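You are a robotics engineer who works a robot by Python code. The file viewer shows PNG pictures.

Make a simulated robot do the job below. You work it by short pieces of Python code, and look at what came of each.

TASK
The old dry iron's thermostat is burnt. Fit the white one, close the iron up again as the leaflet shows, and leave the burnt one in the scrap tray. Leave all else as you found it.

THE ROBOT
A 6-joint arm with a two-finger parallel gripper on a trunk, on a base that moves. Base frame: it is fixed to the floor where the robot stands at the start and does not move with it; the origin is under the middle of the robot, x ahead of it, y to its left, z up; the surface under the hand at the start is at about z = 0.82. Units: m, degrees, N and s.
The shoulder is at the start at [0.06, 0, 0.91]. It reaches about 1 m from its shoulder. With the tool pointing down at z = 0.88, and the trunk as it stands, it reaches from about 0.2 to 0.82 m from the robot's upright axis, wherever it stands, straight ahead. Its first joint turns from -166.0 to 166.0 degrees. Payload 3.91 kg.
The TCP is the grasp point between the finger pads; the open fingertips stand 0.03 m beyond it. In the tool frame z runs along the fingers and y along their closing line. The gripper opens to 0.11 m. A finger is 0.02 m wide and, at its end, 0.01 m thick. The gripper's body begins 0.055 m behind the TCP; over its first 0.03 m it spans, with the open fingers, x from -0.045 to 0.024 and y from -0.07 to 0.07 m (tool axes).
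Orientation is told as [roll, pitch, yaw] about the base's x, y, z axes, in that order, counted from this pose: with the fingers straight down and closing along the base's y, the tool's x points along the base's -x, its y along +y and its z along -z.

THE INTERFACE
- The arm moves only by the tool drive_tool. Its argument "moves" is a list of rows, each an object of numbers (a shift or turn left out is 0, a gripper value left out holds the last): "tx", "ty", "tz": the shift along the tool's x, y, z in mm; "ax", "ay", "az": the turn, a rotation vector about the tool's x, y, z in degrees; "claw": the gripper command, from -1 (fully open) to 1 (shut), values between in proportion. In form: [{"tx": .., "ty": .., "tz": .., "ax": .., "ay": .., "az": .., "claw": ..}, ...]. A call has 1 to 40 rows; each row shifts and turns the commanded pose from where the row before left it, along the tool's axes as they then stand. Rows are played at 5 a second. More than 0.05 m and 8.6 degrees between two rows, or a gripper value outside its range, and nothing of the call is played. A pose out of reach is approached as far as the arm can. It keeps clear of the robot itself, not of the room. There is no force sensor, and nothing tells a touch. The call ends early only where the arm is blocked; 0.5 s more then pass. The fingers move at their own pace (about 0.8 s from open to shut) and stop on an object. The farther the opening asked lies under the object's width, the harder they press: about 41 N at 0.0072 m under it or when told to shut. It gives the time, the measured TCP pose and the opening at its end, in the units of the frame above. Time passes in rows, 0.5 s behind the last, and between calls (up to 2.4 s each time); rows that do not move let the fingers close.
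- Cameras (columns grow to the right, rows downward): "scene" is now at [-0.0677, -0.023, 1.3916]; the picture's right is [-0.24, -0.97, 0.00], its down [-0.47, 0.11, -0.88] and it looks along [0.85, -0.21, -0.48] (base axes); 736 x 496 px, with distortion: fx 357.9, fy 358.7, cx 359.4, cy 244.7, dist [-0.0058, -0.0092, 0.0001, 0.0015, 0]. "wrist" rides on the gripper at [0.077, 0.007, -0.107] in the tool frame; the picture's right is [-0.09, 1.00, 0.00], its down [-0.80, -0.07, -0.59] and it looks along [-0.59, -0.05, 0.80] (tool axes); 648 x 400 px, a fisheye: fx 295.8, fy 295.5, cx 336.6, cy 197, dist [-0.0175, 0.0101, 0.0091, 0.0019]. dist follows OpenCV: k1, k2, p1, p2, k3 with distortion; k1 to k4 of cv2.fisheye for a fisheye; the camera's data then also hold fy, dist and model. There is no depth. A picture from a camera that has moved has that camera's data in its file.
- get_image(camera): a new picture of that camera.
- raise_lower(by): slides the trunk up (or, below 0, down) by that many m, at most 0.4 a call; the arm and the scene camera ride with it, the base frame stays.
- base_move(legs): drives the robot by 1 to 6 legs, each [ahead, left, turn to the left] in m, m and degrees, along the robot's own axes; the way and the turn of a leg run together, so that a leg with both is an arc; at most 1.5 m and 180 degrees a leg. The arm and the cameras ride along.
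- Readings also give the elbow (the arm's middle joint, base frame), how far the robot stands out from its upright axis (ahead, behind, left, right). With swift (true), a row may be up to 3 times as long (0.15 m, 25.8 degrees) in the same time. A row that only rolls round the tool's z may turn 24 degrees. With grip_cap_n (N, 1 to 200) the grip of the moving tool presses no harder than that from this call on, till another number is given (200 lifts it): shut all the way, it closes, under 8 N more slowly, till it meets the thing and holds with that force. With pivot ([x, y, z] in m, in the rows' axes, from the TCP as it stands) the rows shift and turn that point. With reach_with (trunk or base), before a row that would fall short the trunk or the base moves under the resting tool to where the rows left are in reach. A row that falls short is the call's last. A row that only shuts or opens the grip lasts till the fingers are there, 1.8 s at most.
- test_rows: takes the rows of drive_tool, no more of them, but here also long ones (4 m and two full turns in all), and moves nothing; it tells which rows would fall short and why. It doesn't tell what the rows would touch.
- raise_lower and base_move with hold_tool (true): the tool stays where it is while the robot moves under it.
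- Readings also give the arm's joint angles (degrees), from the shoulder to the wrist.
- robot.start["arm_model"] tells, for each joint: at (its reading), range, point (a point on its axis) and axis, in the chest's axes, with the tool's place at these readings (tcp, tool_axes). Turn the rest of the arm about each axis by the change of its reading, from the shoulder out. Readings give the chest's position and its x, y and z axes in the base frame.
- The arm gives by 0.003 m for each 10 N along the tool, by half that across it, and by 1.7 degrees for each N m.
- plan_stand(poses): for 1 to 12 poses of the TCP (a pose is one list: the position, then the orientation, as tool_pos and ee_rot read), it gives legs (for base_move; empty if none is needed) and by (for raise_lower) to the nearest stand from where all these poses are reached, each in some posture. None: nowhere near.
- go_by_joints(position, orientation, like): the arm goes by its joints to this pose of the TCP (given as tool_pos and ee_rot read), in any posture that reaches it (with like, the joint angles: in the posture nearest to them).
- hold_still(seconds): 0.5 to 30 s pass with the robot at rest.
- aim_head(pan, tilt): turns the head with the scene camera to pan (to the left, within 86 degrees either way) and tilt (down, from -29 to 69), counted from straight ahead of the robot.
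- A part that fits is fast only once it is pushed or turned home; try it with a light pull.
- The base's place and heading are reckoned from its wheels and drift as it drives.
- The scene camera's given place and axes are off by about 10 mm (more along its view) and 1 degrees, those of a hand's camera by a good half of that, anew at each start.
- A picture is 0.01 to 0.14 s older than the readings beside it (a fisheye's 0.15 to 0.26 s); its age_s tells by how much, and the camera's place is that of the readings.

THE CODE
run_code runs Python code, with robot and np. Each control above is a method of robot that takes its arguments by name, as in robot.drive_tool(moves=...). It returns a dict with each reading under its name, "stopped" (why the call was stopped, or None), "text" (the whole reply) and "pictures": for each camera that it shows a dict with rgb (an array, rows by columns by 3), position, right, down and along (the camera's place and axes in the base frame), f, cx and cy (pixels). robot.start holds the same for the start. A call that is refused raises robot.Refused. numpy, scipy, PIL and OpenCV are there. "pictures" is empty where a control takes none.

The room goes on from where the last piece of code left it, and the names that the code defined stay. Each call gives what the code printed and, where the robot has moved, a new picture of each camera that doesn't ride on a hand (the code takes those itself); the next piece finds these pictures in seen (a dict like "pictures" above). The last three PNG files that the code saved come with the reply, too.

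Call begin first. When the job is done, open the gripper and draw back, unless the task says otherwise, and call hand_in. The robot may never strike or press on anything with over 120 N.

Request:
begin()

```text
The code runs in /workdir/runs/start0.
time: 0.0
tool_pos: [0.475, 0.3647, 1.0754]
ee_rot: [-0.1, 0.1, 0.0]
opening: 0.1101
joint angles: [-48.0, 31.8, 0.0, 53.5, 0.0, 94.7, 48.0]
elbow: [0.1813, 0.1389, 1.301]
trunk travel left (down, up): [-0.325, 0.215]
robot x, y, heading: [0.002, -0.0001, 0.1]
stands out: [0.526, 0.28, 0.456, 0.28]
chest position: [0.0017, 0.0008, 0.9104]
chest axes: [[1.0, 0.0, -0.0007], [0.0, 1.0, -0.0012], [0.0007, 0.0012, 1.0]]
head pan, tilt: [-13.7, 28.6]
at 0 s; pictures: scene
```

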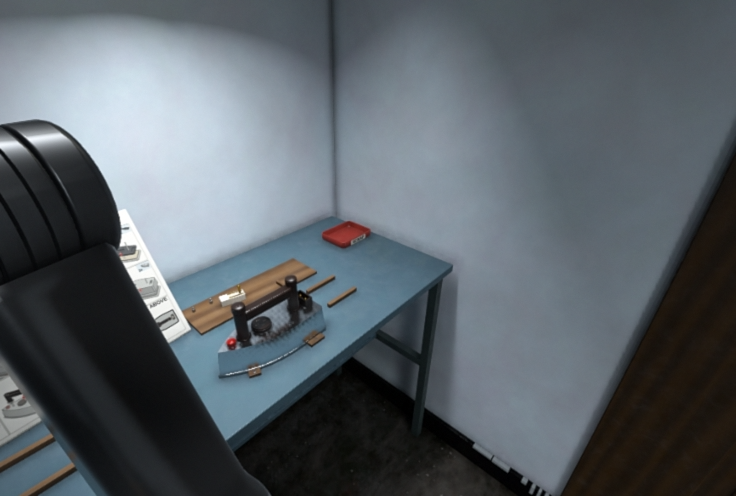

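```python
import numpy as np, cv2
from PIL import Image
print({k:(v if k!='pictures' else None) for k,v in robot.start.items()})
r=robot.get_image(camera='wrist')
p=r['pictures']['wrist']
print({k:v for k,v in p.items() if k!='rgb'})
Image.fromarray(p['rgb']).resize((1296,800),Image.LANCZOS).save('w.png')
s=robot.start['pictures']['scene']
print({k:v for k,v in s.items() if k!='rgb'})
Image.fromarray(s['rgb'][180:480,60:480]).resize((1260,900),Image.LANCZOS).save('s.png')
```

```text
{'stopped': None, 'text': 'time: 0.0\ntool_pos: [0.475, 0.3647, 1.0754]\nee_rot: [-0.1, 0.1, 0.0]\nopening: 0.1101\njoint angles: [-48.0, 31.8, 0.0, 53.5, 0.0, 94.7, 48.0]\nelbow: [0.1813, 0.1389, 1.301]\ntrunk travel left (down, up): [-0.325, 0.215]\nrobot x, y, heading: [0.002, -0.0001, 0.1]\nstands out: [0.526, 0.28, 0.456, 0.28]\nchest position: [0.0017, 0.0008, 0.9104]\nchest axes: [[1.0, 0.0, -0.0007], [0.0, 1.0, -0.0012], [0.0007, 0.0012, 1.0]]\nhead pan, tilt: [-13.7, 28.6]', 'time': 0.0, 'tool_pos': [0.475, 0.3647, 1.0754], 'ee_rot': [-0.1, 0.1, 0.0], 'opening': 0.1101, 'joint angles': [-48.0, 31.8, 0.0, 53.5, 0.0, 94.7, 48.0], 'elbow': [0.1813, 0.1389, 1.301], 'trunk travel left (down, up)': [-0.325, 0.215], 'robot x, y, heading': [0.002, -0.0001, 0.1], 'stands out': [0.526, 0.28, 0.456, 0.28], 'chest position': [0.0017, 0.0008, 0.9104], 'chest axes': [[1.0, 0.0, -0.0007], [0.0, 1.0, -0.0012], [0.0007, 0.0012, 1.0]], 'head pan, tilt': [-13.7, 28.6], 'pictures': None, 'arm_model': {'at': [-48.0, 31.76, 0.0, 53.55, 0.0, 94.69, 47.99], 'range': [[-164.0, 164.0], [-84.0, 118.0], [0.0, 0.0], [2.0, 152.0], [-164.0, 164.0], [-115.0, 115.0], [-172.0, 172.0]], 'point': [[0.0595, -0.0009, -0.1798], [0.0593, -0.0011, 0.0002], [0.1047, 0.0492, 0.1099], [0.182, 0.135, 0.3924], [0.2616, 0.2234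, 0.3521], [0.4733, 0.3611, 0.3725], [0.4733, 0.3612, 0.3025]], 'axis': [[0.0007, 0.0012, -1.0], [-0.7431, 0.6692, 0.0003], [0.0, 0.0, 0.0], [-0.7431, 0.6692, 0.0003], [0.6669, 0.7405, 0.0832], [-0.7431, 0.6692, 0.0003], [0.0008, 0.0014, -1.0]], 'slides': [False, False, False, False, False, False, False], 'tcp': [0.4734, 0.3614, 0.1675], 'tool_axes': [[-1.0, 0.0, -0.0008], [0.0, 1.0, 0.0014], [0.0008, 0.0014, -1.0]]}}
{'position': array([0.3989, 0.3702, 1.183 ]), 'right': array([ 8.92e-02,  9.96e-01, -8.00e-04]), 'down': array([ 0.8013, -0.0713,  0.5939]), 'along': array([ 0.5915, -0.0535, -0.8046]), 'f': 295.8, 'cx': 336.6, 'cy': 197.0, 'fy': 295.5, 'dist': array([-0.0175,  0.0101,  0.0091,  0.0019]), 'model': 'fisheye', 'age_s': 0.247}
{'position': array([-0.0677, -0.023 ,  1.3916]), 'right': array([-0.2375, -0.9714,  0.0014]), 'down': array([-0.4658,  0.1127, -0.8777]), 'along': array([ 0.8524, -0.2091, -0.4793]), 'f': 357.9, 'cx': 359.4, 'cy': 244.7, 'fy': 358.7, 'dist': array([-0.0058, -0.0092,  0.0001,  0.0015,  0.    ]), 'model': 'radial', 'age_s': 0.045}
at 0 s; pictures: w.png, s.png
```

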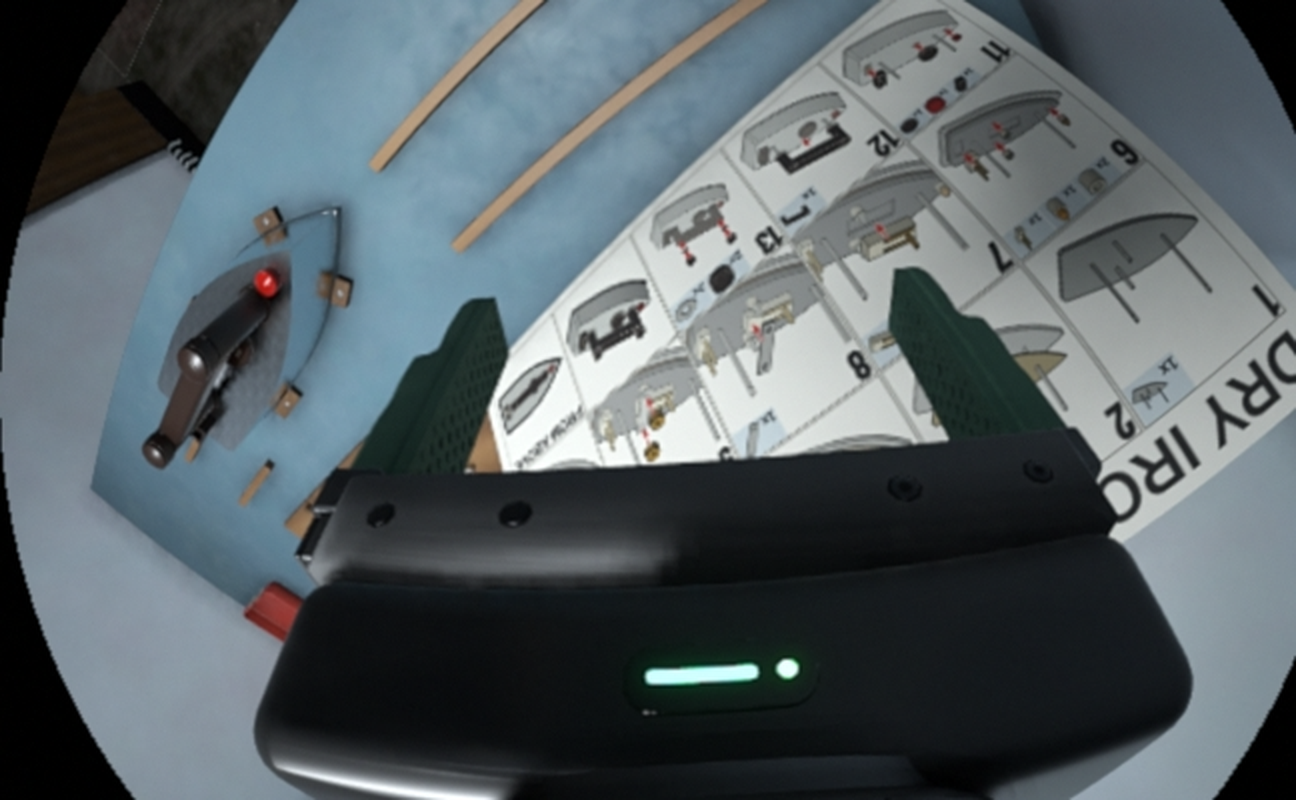

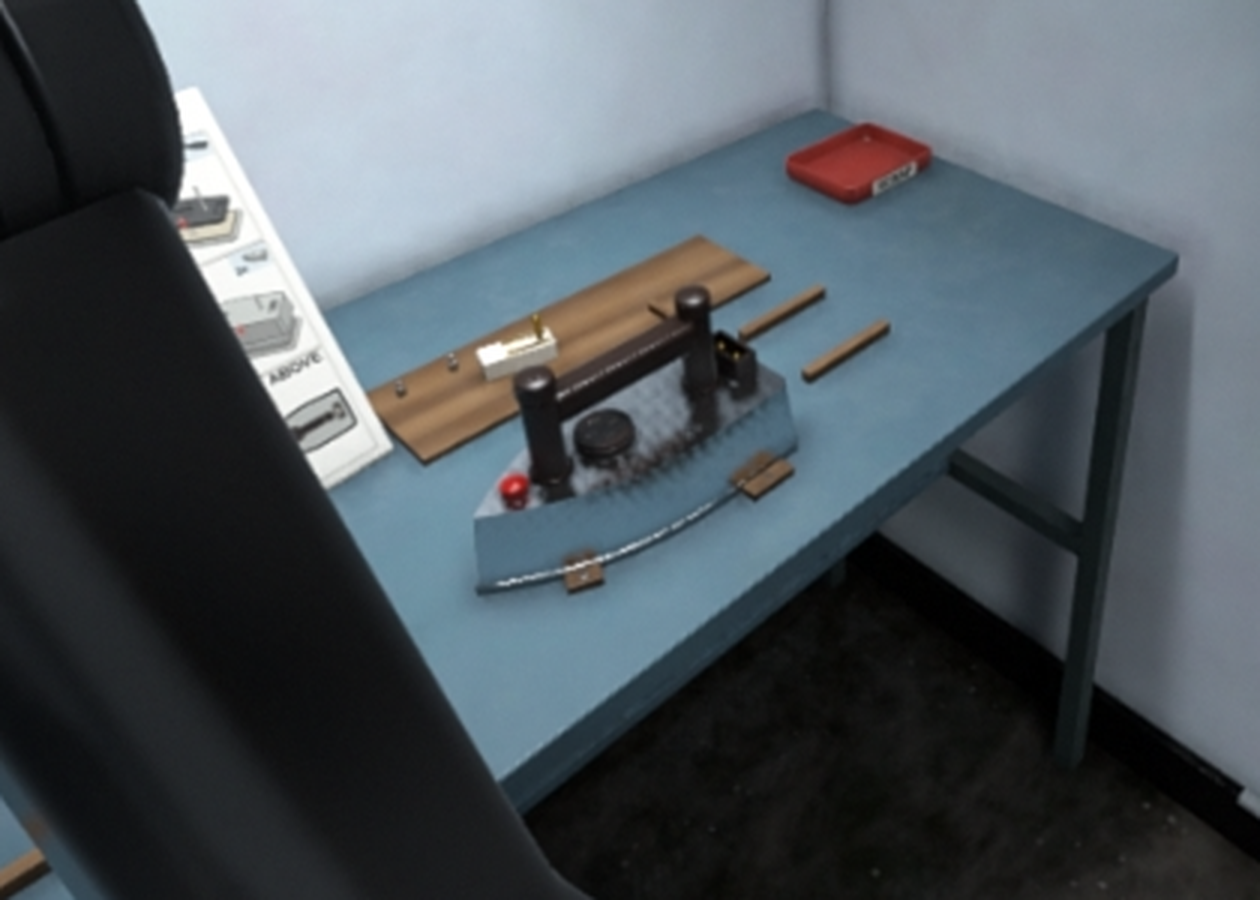

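```python
lib = r'''
import numpy as np, cv2, pickle, time
from PIL import Image, ImageDraw
from scipy.spatial.transform import Rotation as Rot
from scipy.optimize import least_squares
np.set_printoptions(precision=4,suppress=True,linewidth=160)
R0=np.diag([-1.,1,-1])
def rpy2R(e): return Rot.from_euler('xyz',e,degrees=True).as_matrix()@R0
def R2rpy(R): return Rot.from_matrix(R@R0.T).as_euler('xyz',degrees=True)
def unit(v):
    v=np.asarray(v,float); return v/np.linalg.norm(v)
def camR(p):
    M=np.array([p['right'],p['down'],p['along']],float).T
    u,s,vt=np.linalg.svd(M); return u@vt
def proj(p,X):
    X=np.atleast_2d(np.asarray(X,float))
    c=(X-np.asarray(p['position']))@camR(p)
    d=p['dist']
    if p['model']=='fisheye':
        r=np.hypot(c[:,0],c[:,1])+1e-12; th=np.arctan2(r,c[:,2])
        td=th*(1+d[0]*th**2+d[1]*th**4+d[2]*th**6+d[3]*th**8)
        x=c[:,0]/r*td; y=c[:,1]/r*td
    else:
        a=c[:,0]/c[:,2]; b=c[:,1]/c[:,2]; r2=a*a+b*b
        k=1+d[0]*r2+d[1]*r2**2+d[4]*r2**3
        x=a*k+2*d[2]*a*b+d[3]*(r2+2*a*a); y=b*k+d[2]*(r2+2*b*b)+2*d[3]*a*b
        x=np.where(c[:,2]>0,x,1e3)
    return np.stack([x*p['f']+p['cx'],y*p['fy']+p['cy']],1)
def ray(p,uv):
    u,v=uv; x=(u-p['cx'])/p['f']; y=(v-p['cy'])/p['fy']; d=p['dist']
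    if p['model']=='fisheye':
        td=np.hypot(x,y)+1e-12; th=td
        for i in range(30): th=td/(1+d[0]*th**2+d[1]*th**4+d[2]*th**6+d[3]*th**8) *0.5+th*0.5
        c=np.array([x/td*np.sin(th),y/td*np.sin(th),np.cos(th)])
    else:
        K=np.array([[p['f'],0,p['cx']],[0,p['fy'],p['cy']],[0,0,1]])
        n=cv2.undistortPoints(np.array([[[u,v]]],float),K,np.array(d,float))[0,0]
        c=unit([n[0],n[1],1])
    return camR(p)@c
def onz(p,uv,z):
    d=ray(p,uv); o=np.asarray(p['position']); return o+d*(z-o[2])/d[2]
def tri(obs):
    A=np.zeros((3,3)); b=np.zeros(3)
    for p,uv in obs:
        d=ray(p,uv); M=np.eye(3)-np.outer(d,d); A+=M; b+=M@np.asarray(p['position'])
    X=np.linalg.solve(A,b)
    return X,[np.round(proj(p,X)[0]-np.array(uv),1) for p,uv in obs]
def sample(p,X,shape):
    uv=proj(p,X.reshape(-1,3)).reshape(shape+(2,)).astype(np.float32)
    return cv2.remap(p['rgb'],uv[...,0],uv[...,1],cv2.INTER_CUBIC)
def gam(im,g):
    return (255*(im/255.)**g).astype(np.uint8) if g!=1 else im
def crop(p,box,s=4,name='c.png',g=1,grid=20,pts=None):
    x0,y0,x1,y1=box
    im=cv2.resize(gam(p['rgb'][y0:y1,x0:x1],g),None,fx=s,fy=s,interpolation=cv2.INTER_CUBIC)
    I=Image.fromarray(im); D=ImageDraw.Draw(I)
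    if grid:
        for x in range((x0//grid+1)*grid,x1,grid):
            X=(x-x0+.5)*s; D.line([X,0,X,8],fill=(255,255,0)); D.text((X+2,8),str(x),fill=(255,255,0))
        for y in range((y0//grid+1)*grid,y1,grid):
            Y=(y-y0+.5)*s; D.line([0,Y,8,Y],fill=(255,255,0)); D.text((10,Y-5),str(y),fill=(255,255,0))
    if pts is not None:
        for u,v in pts:
            X=(u-x0+.5)*s;Y=(v-y0+.5)*s; D.ellipse([X-2,Y-2,X+2,Y+2],fill=(0,255,0))
    if name: I.save(name)
    return I
'''
open('lib.py','w').write(lib); exec(lib)
S0=robot.start['pictures']['scene']; W0=p
for n,uv in dict(corner=(452,265),back=(333,216),front=(228,440),nose=(219,377),heel=(326,328),tray=(346,233),thermo=(232,298),leafR=(190,330)).items(): print(n,onz(S0,uv,0.82))
print(tri([(S0,(231.5,343)),(W0,(133,141))]))
print(tri([(S0,(219,377)),(W0,(170,104))]))
print(tri([(S0,(452,265)),(W0,(46,243))]))
```

```text
corner [ 0.7592 -0.5138  0.82  ]
back [ 1.1998 -0.2276  0.82  ]
front [0.3403 0.1031 0.82  ]
nose [0.4818 0.1301 0.82  ]
heel [ 0.5734 -0.1001  0.82  ]
tray [ 1.044  -0.2467  0.82  ]
thermo [0.7449 0.1216 0.82  ]
leafR [0.6405 0.2089 0.82  ]
(array([0.5019, 0.0959, 0.8862]), [array([ 0.3, -0.8]), array([ 0.5, -1.1])])
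(array([0.4814, 0.1291, 0.8218]), [array([ 0.3, -0.6]), array([ 0.4, -0.7])])
(array([ 0.7658, -0.5181,  0.8124]), [array([-0. ,  0.8]), array([-0.2,  0.8])])
at 0 s; pictures: none, as the robot has not moved
```

```python
lib2 = r'''
ST={}
LOG=[]
def upd(r):
    if 'tool_pos' in r:
        ST['p']=np.array(r['tool_pos']); ST['R']=rpy2R(r['ee_rot']); ST['r']=r; ST['open']=r.get('opening')
    return r
def rows_between(p0,Ra,p1,Rb,step=0.03,astep=7.0,claw=None,nmin=1):
    rv=Rot.from_matrix(Ra.T@Rb).as_rotvec()
    n=max(nmin,int(np.ceil(np.linalg.norm(p1-p0)/step-1e-9)),int(np.ceil(np.degrees(np.linalg.norm(rv))/astep-1e-9)))
    rows=[];Rc=Ra.copy()
    for i in range(n):
        t=Rc.T@((p1-p0)/n)*1000; a=np.degrees(rv)/n
        row=dict(tx=float(t[0]),ty=float(t[1]),tz=float(t[2]),ax=float(a[0]),ay=float(a[1]),az=float(a[2]))
        if claw is not None: row['claw']=float(claw)
        rows.append(row); Rc=Rc@Rot.from_rotvec(rv/n).as_matrix()
    return rows
def show(r=None):
    r=r or ST['r']
    print('t',r['time'],'pos',r['tool_pos'],'rot',r['ee_rot'],'open',r['opening'],'q',r['joint angles'],'stopped',r['stopped'])
def snap(cam='wrist'):
    r=robot.get_image(camera=cam); p=r['pictures'][cam]
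    p['tp']=ST['p'].copy(); p['tR']=ST['R'].copy(); LOG.append(p); p['id']=len(LOG)-1
    return p
def big(p,name='w.png',s=2,g=1,rot=False):
    im=gam(p['rgb'],g)
    if rot: im=im[::-1,::-1]
    Image.fromarray(cv2.resize(np.ascontiguousarray(im),None,fx=s,fy=s,interpolation=cv2.INTER_CUBIC)).save(name)
'''
open('lib2.py','w').write(lib2); exec(lib2)
upd(robot.start)
tp=np.array([0.42,0.33,1.16]); tR=rpy2R([0,-20,34])
rows=rows_between(ST['p'],ST['R'],tp,tR)
print(robot.test_rows(moves=rows)['text'])
r=upd(robot.drive_tool(moves=rows)); print(r['text']); print(r['pictures'].keys())
W1=snap(); big(W1,rot=True)
```

```text
every row is in reach
time: 2.3
tool_pos: [0.4191, 0.3279, 1.1605]
ee_rot: [0.1, -20.2, 34.0]
opening: 0.1101
joint angles: [-52.7, 13.0, 0.0, 68.1, -6.4, 79.7, 18.8]
elbow: [0.0902, 0.0382, 1.3391]
joints allow a turn about the tool's z of: [150.0, -190.0]
trunk travel left (down, up): [-0.325, 0.215]
robot x, y, heading: [0.002, -0.0001, 0.1]
stands out: [0.471, 0.28, 0.393, 0.28]
chest position: [0.0012, 0.0004, 0.9104]
chest axes: [[1.0, 0.0, -0.0002], [0.0, 1.0, -0.0008], [0.0002, 0.0008, 1.0]]
head pan, tilt: [-13.7, 28.6]
dict_keys([])
at 2 s; pictures: scene, w.png
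```

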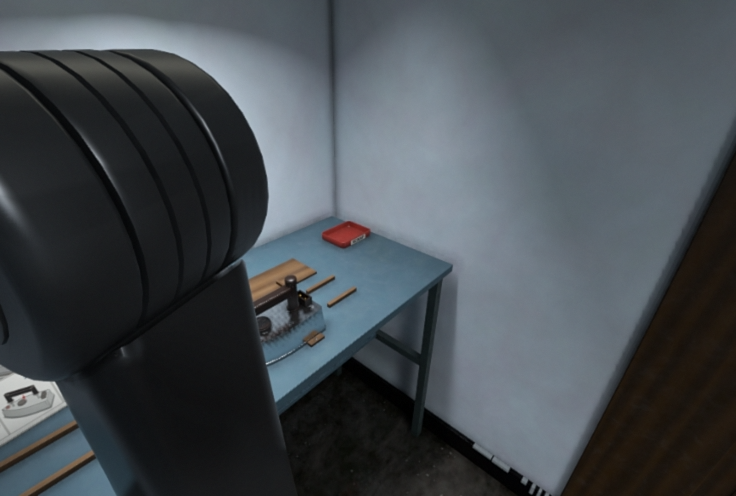

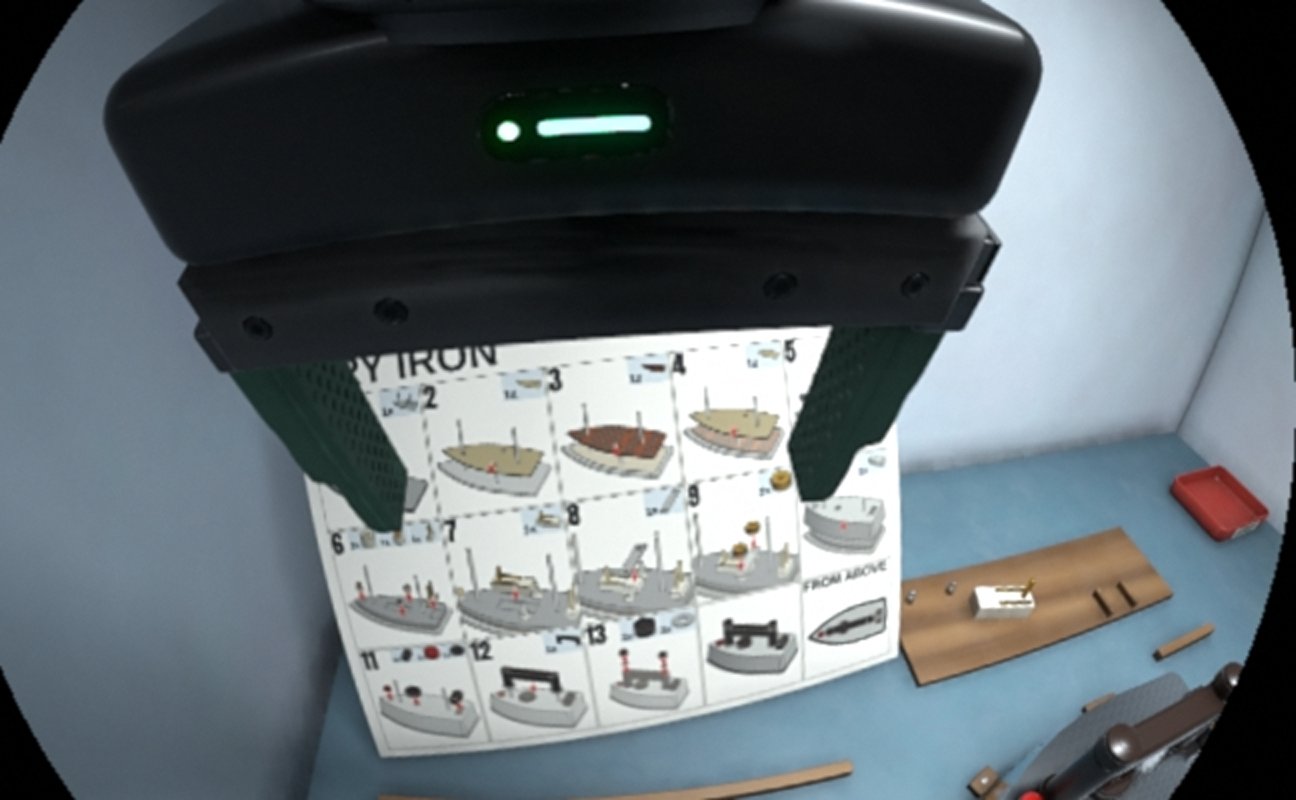

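```python
pts=[((440,71.5),(406.8,73.8)),((500,130),(421.3,134.3)),((561,212.5),(431.8,200.8)),((429,182),(360.8,142.3)),((497.5,24),(462.8,69.3)),((384,120),(349.3,81.8))]
P=[]
for a,b in pts:
    X,e=tri([(W0,a),(W1,b)]); print(X,e); P.append(X)
P=np.array(P); c=P.mean(0); u,s,vt=np.linalg.svd(P-c); n=vt[2]*np.sign(vt[2][2]); print(c,n,s)
LC=c;LN=n; LX=unit(np.cross([0,0,1],n)); LY=np.cross(n,LX); print(LX,LY)
def onplane(p,uv,c,n):
    d=ray(p,uv); o=p['position']; return o+d*((c-o)@n)/(d@n)
for uv in [(456.7,20.8),(198.8,70.8),(232,236)]:
    X=onplane(W1,uv,c,n); print(X,(X-c)@LX,(X-c)@LY)
def leaf(p,x0,x1,y0,y1,res=0.0004):
    xs=np.arange(x0,x1,res); ys=np.arange(y1,y0,-res)
    X=LC+xs[None,:,None]*LX+ys[:,None,None]*LY
    return sample(p,X,X.shape[:2])
Image.fromarray(leaf(W1,-0.2,0.5,-0.2,0.3,0.0005)).save('l.png')
```

```text
[0.4639 0.4709 0.8898] [array([ 0.7, -1. ]), array([-0.9,  0.3])]
[0.5017 0.5104 0.9576] [array([ 0.4, -0.5]), array([-0.4,  0.1])]
[0.5494 0.5559 1.0241] [array([ 0.5, -0.9]), array([-0.6,  0.3])]
[0.5465 0.4403 0.9686] [array([ 0.2, -0.6]), array([-0.3,  0.3])]
[0.4095 0.5337 0.8913] [array([ 0.3, -0.2]), array([-0.2, -0. ])]
[0.5172 0.4106 0.8882] [array([ 0.4, -0.9]), array([-0.6,  0.4])]
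[0.498  0.4869 0.9366] [-0.6139 -0.4537  0.646 ] [0.1637 0.1369 0.0166]
[ 0.5943 -0.8042  0.    ] [0.5195 0.3839 0.7634]
[0.3655 0.5113 0.8277] -0.09842008447858112 -0.14262383144682597
[0.6149 0.2032 0.8484] 0.29767643988582954 -0.11553712630966302
[0.7321 0.3268 1.0466] 0.26787222910268466 0.14413839427105785
at 2 s; pictures: l.png
```

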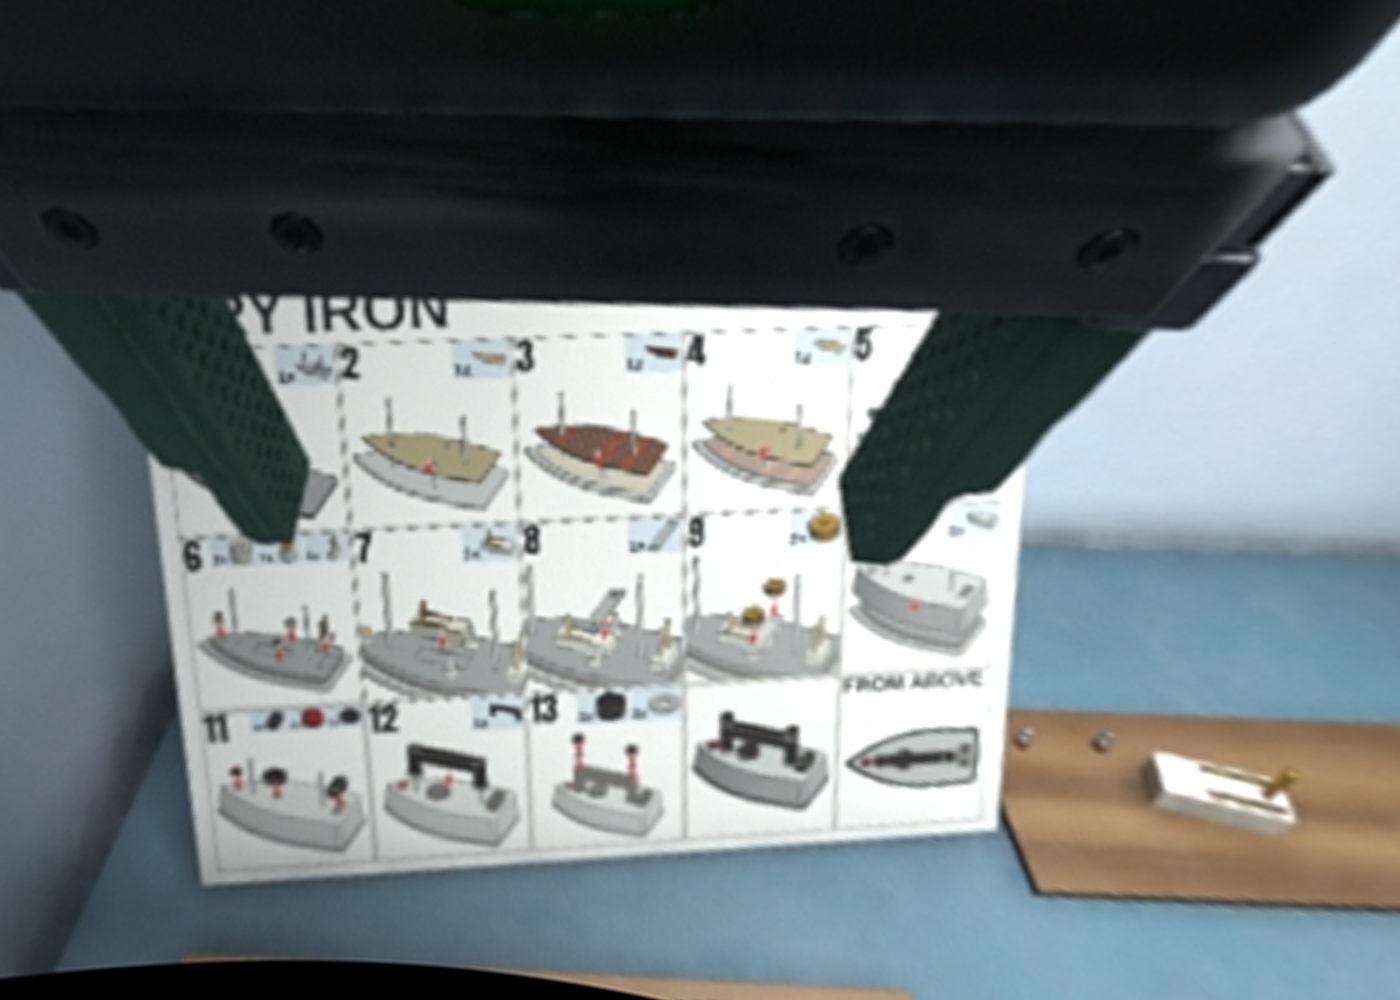

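```python
lib3=r'''
CAMP=np.array([0.077,0.007,-0.107])
def play(rows,**kw):
    r=None
    for i in range(0,len(rows),40):
        r=upd(robot.drive_tool(moves=rows[i:i+40],**kw))
        if r['stopped']: print('STOPPED',r['stopped'],r['text']); break
    return r
def goto(p,R=None,step=0.03,astep=7.0,claw=None,test=True,quiet=False,**kw):
    p=np.asarray(p,float); R=ST['R'] if R is None else (rpy2R(R) if np.ndim(R)==1 else R)
    rows=rows_between(ST['p'],ST['R'],p,R,step,astep,claw)
    if test and (np.linalg.norm(p-ST['p'])>0.05 or len(rows)>3) and len(rows)<=40:
        t=robot.test_rows(moves=rows)['text']
        if 'every row is in reach' not in t: print(t); raise RuntimeError('reach')
    r=play(rows,**kw)
    if not quiet: show(r)
    if r['stopped']: raise RuntimeError('stopped')
    return r
'''
open('lib3.py','w').write(lib3); exec(lib3)
def lookleaf(x,y,d=0.2,pitch=-32,name='l.png',hw=0.1,hh=0.065):
    R=rpy2R([0,pitch,35]); T=LC+x*LX+y*LY; C=T+d*LN
    goto(C-R@CAMP,R); time.sleep(0.3); p=snap()
    Image.fromarray(leaf(p,x-hw,x+hw,y-hh,y+hh,0.00015)).save(name); return p
L1=lookleaf(0.05,0.0,name='l1.png')
L2=lookleaf(0.15,0.005,name='l2.png')
```

```text
t 4.3 pos [0.5106, 0.4215, 1.015] rot [-0.1, -31.9, 34.9] open 0.1101 q [-52.0, 28.8, 0.0, 75.0, -12.6, 46.1, 23.5] stopped None
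t 6.0 pos [0.5706, 0.3416, 1.0193] rot [0.0, -31.9, 35.3] open 0.1101 q [-40.7, 27.9, 0.0, 74.0, -3.9, 46.3, 7.3] stopped None
at 6 s; pictures: scene, l1.png, l2.png
```

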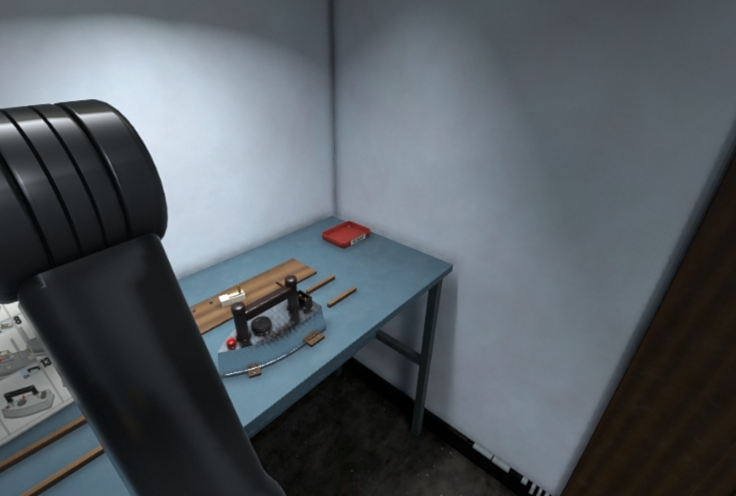

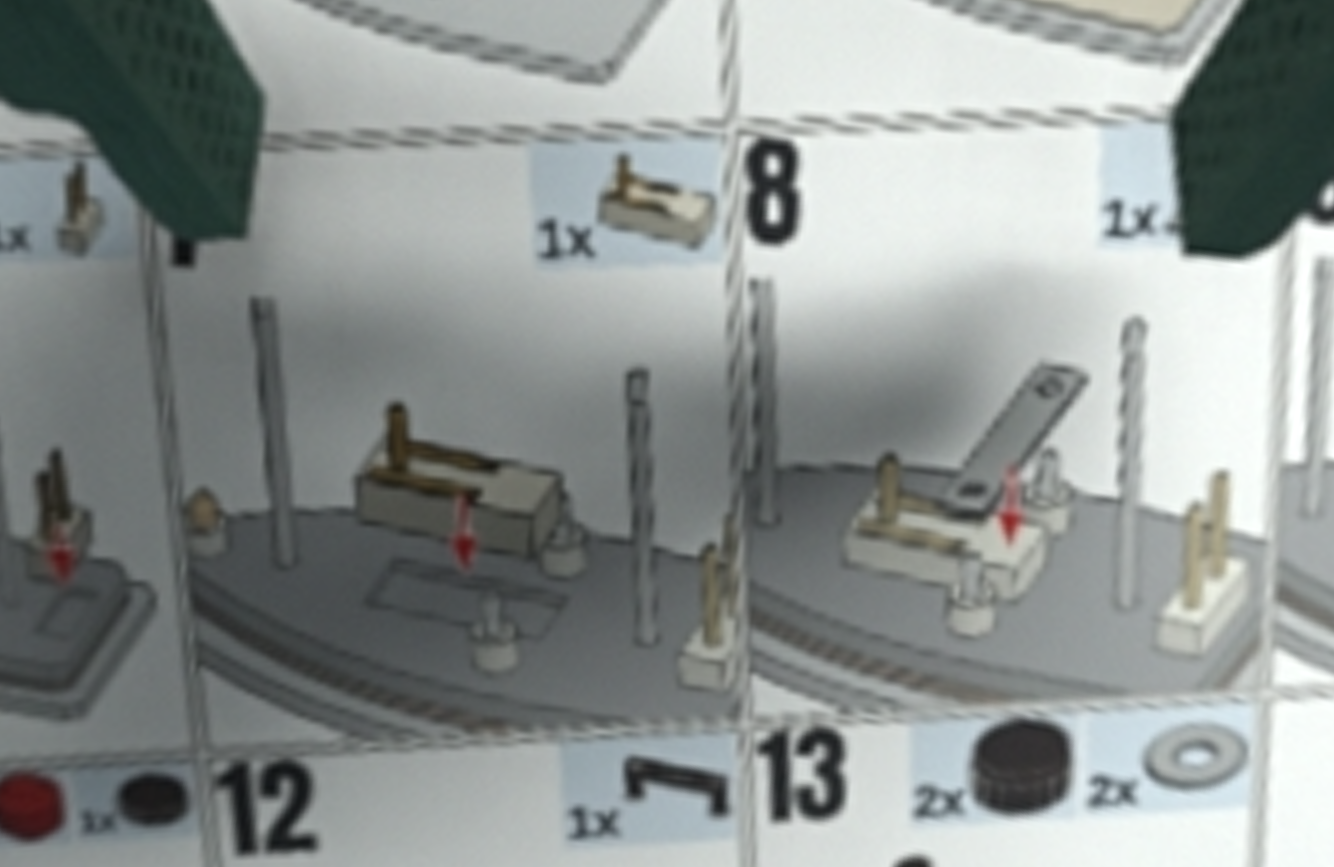

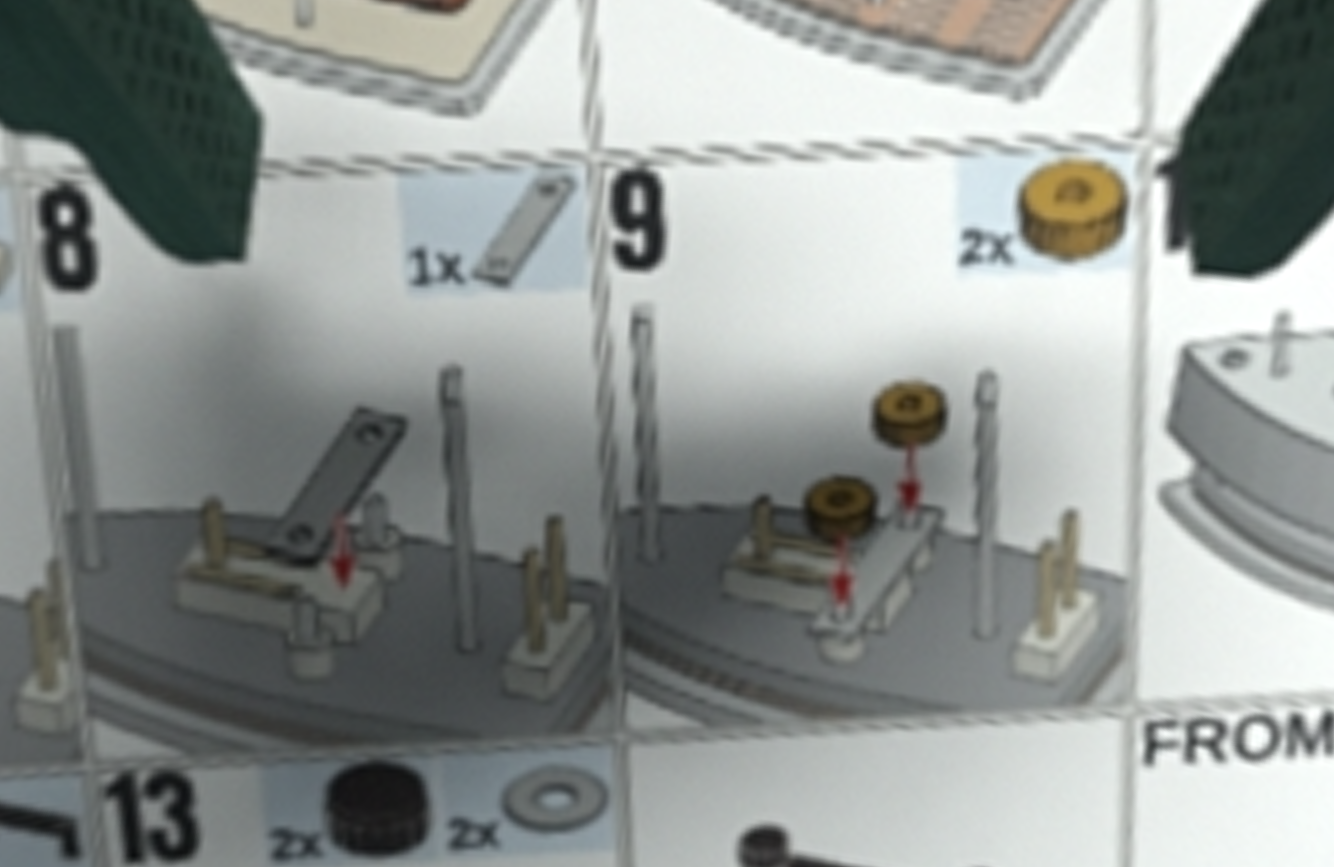

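```python
L3=lookleaf(0.24,0.0,name='l3.png')
L4=lookleaf(0.21,-0.075,name='l4.png')
L5=lookleaf(0.10,-0.08,name='l5.png')
```

```text
t 7.3 pos [0.6227, 0.2641, 1.0172] rot [0.2, -31.7, 34.8] open 0.1101 q [-30.3, 29.2, 0.0, 71.2, 3.5, 47.8, -6.2] stopped None
t 8.3 pos [0.5647, 0.2674, 0.9573] rot [0.0, -32.6, 35.0] open 0.1101 q [-34.2, 26.1, 0.0, 87.1, 0.7, 34.2, -1.1] stopped None
t 10.1 pos [0.495, 0.3448, 0.9548] rot [-0.5, -32.0, 35.2] open 0.1101 q [-47.6, 24.8, 0.0, 91.5, -12.9, 32.9, 21.5] stopped None
at 10 s; pictures: scene, l3.png, l4.png, l5.png
```

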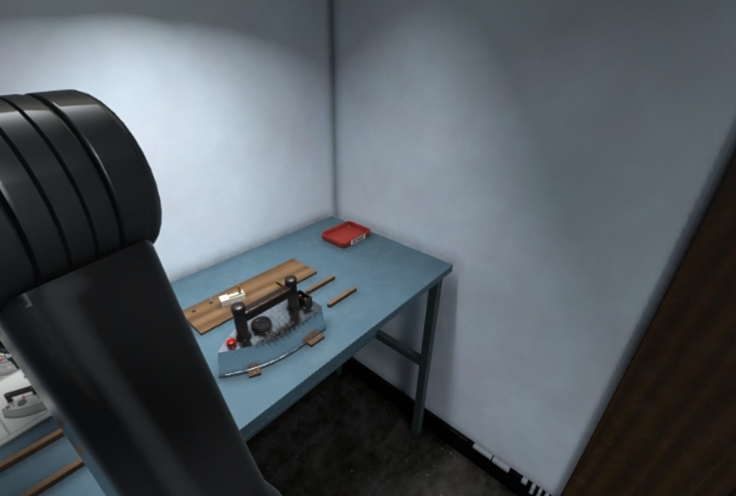

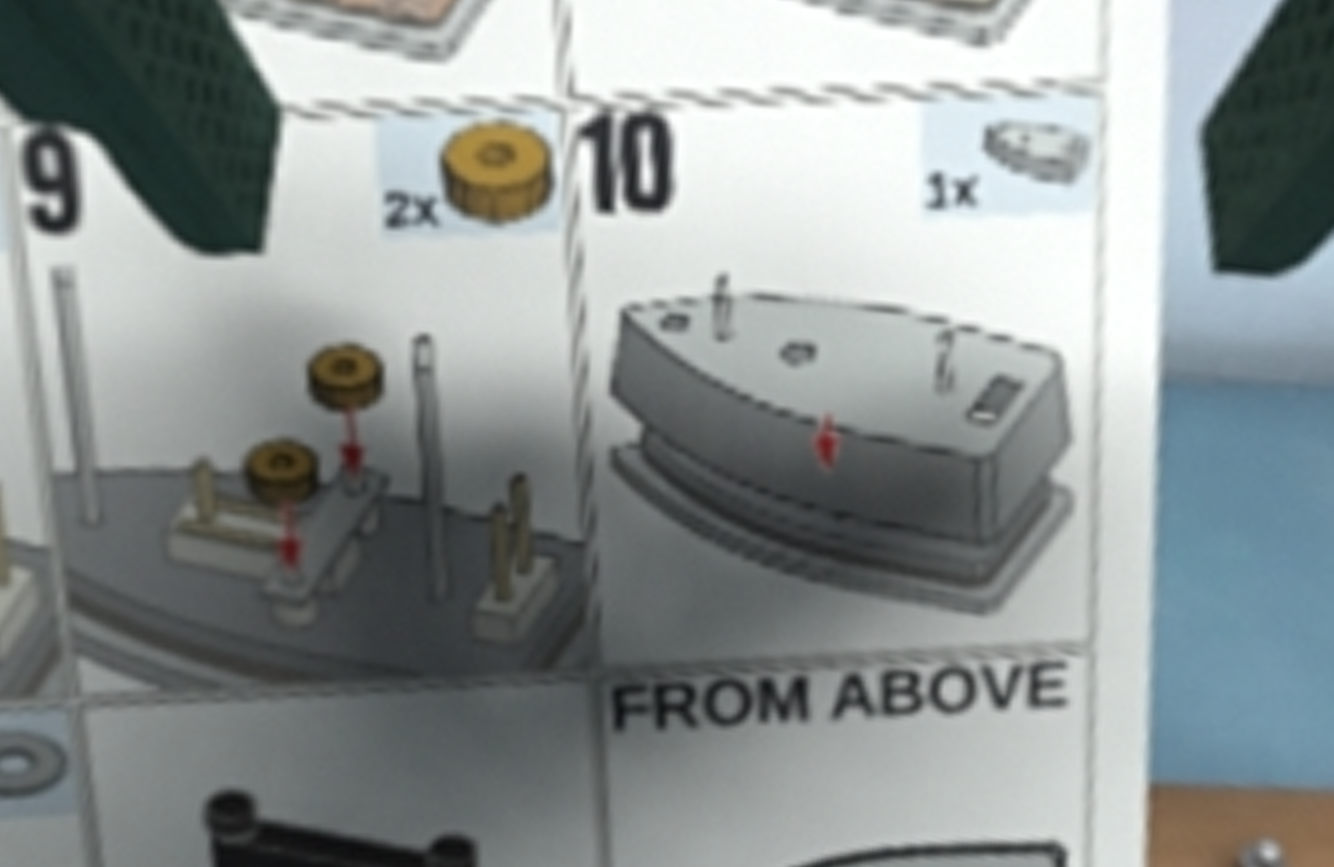

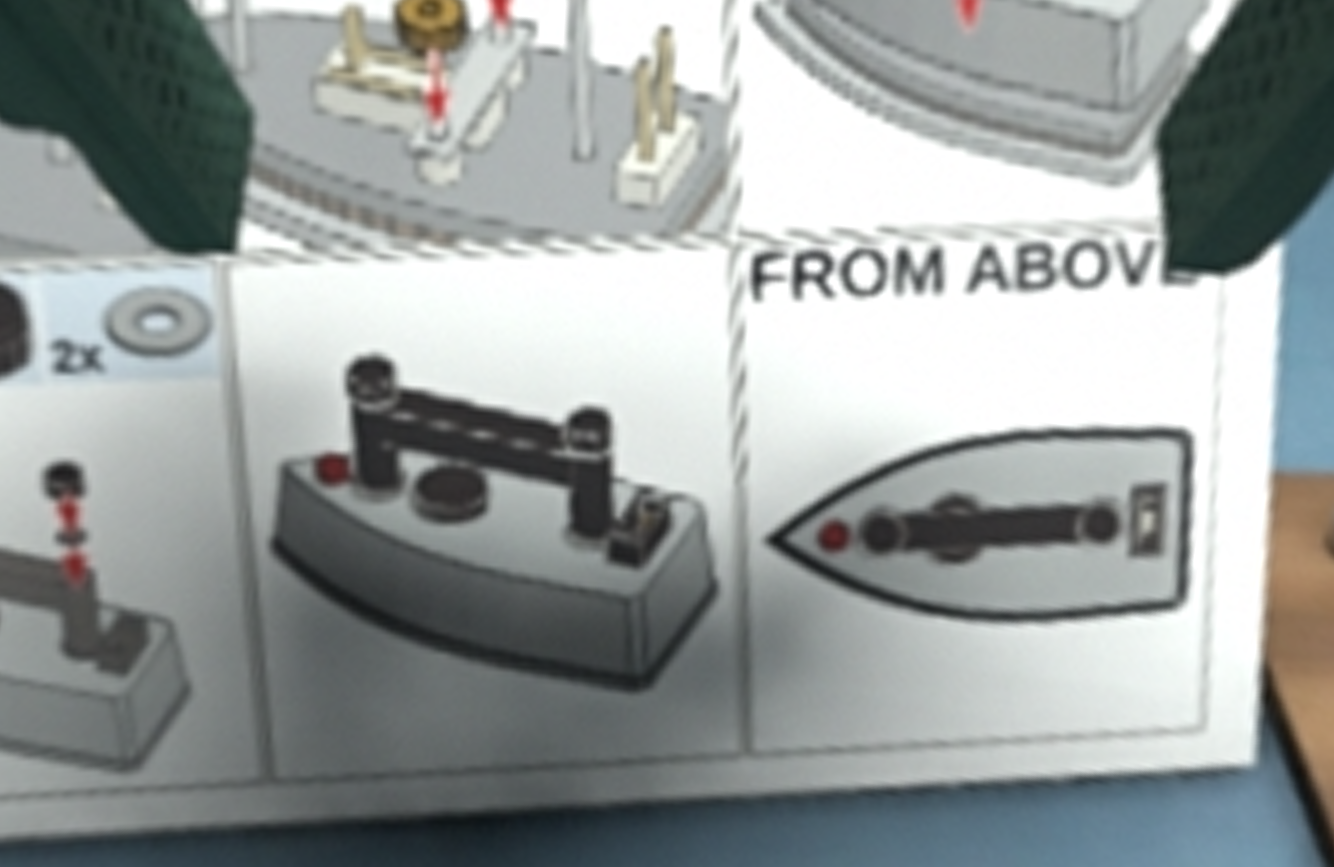

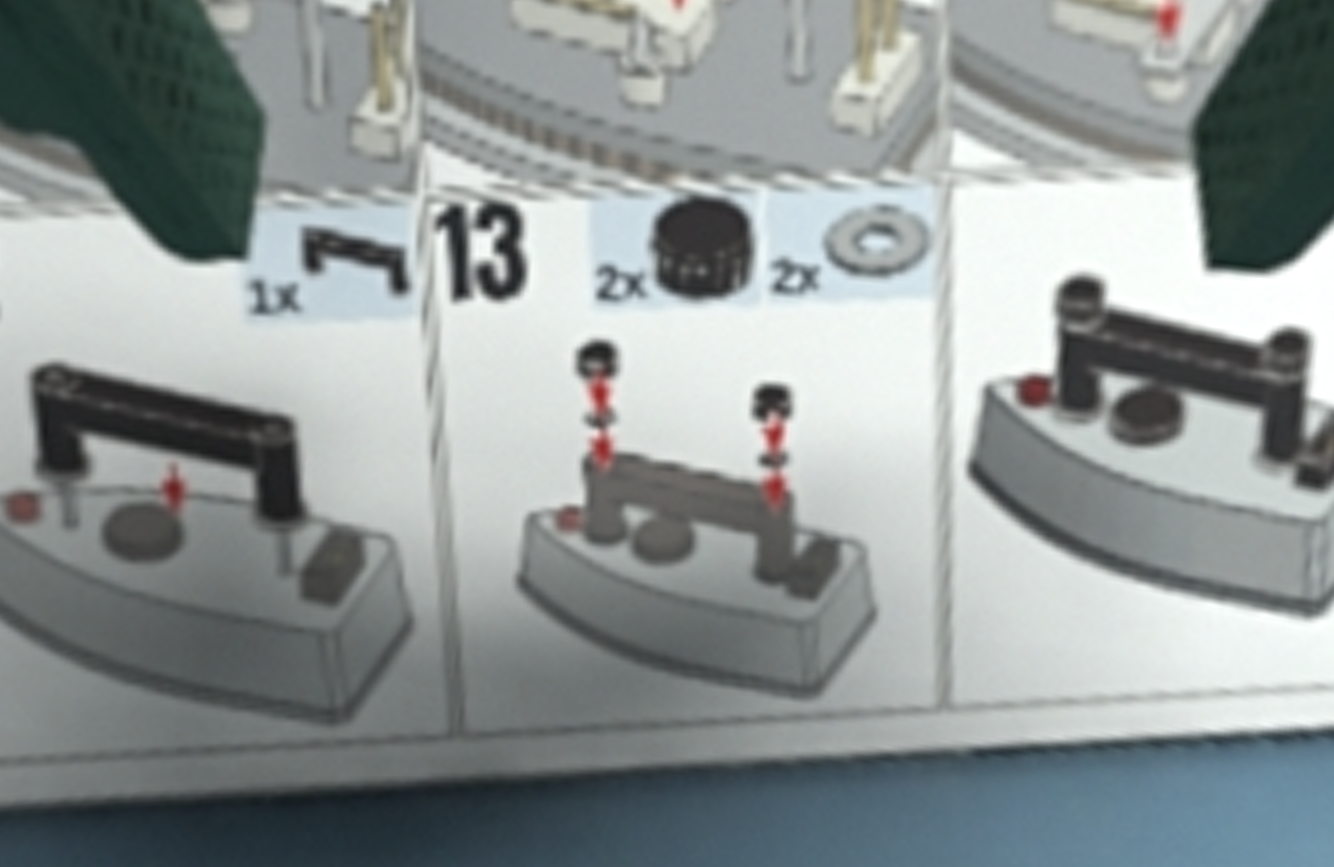

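```python
L6=lookleaf(-0.02,-0.085,name='l6.png')
L7=lookleaf(-0.04,-0.01,name='l7.png')
L8=lookleaf(0.2,0.085,name='l8.png')
```

```text
t 11.6 pos [0.4244, 0.4454, 0.9533] rot [0.2, -31.9, 35.2] open 0.1101 q [-61.4, 27.9, 0.0, 89.1, -23.4, 35.9, 42.0] stopped None
t 12.7 pos [0.4508, 0.4907, 1.0067] rot [0.1, -31.8, 34.7] open 0.1101 q [-61.7, 31.0, 0.0, 74.2, -18.8, 47.3, 36.5] stopped None
t 14.9 pos [0.6392, 0.3322, 1.0812] rot [0.2, -31.8, 34.7] open 0.1101 q [-35.4, 33.2, 0.0, 55.4, -0.2, 59.5, 0.7] stopped None
at 15 s; pictures: scene, l6.png, l7.png, l8.png
```

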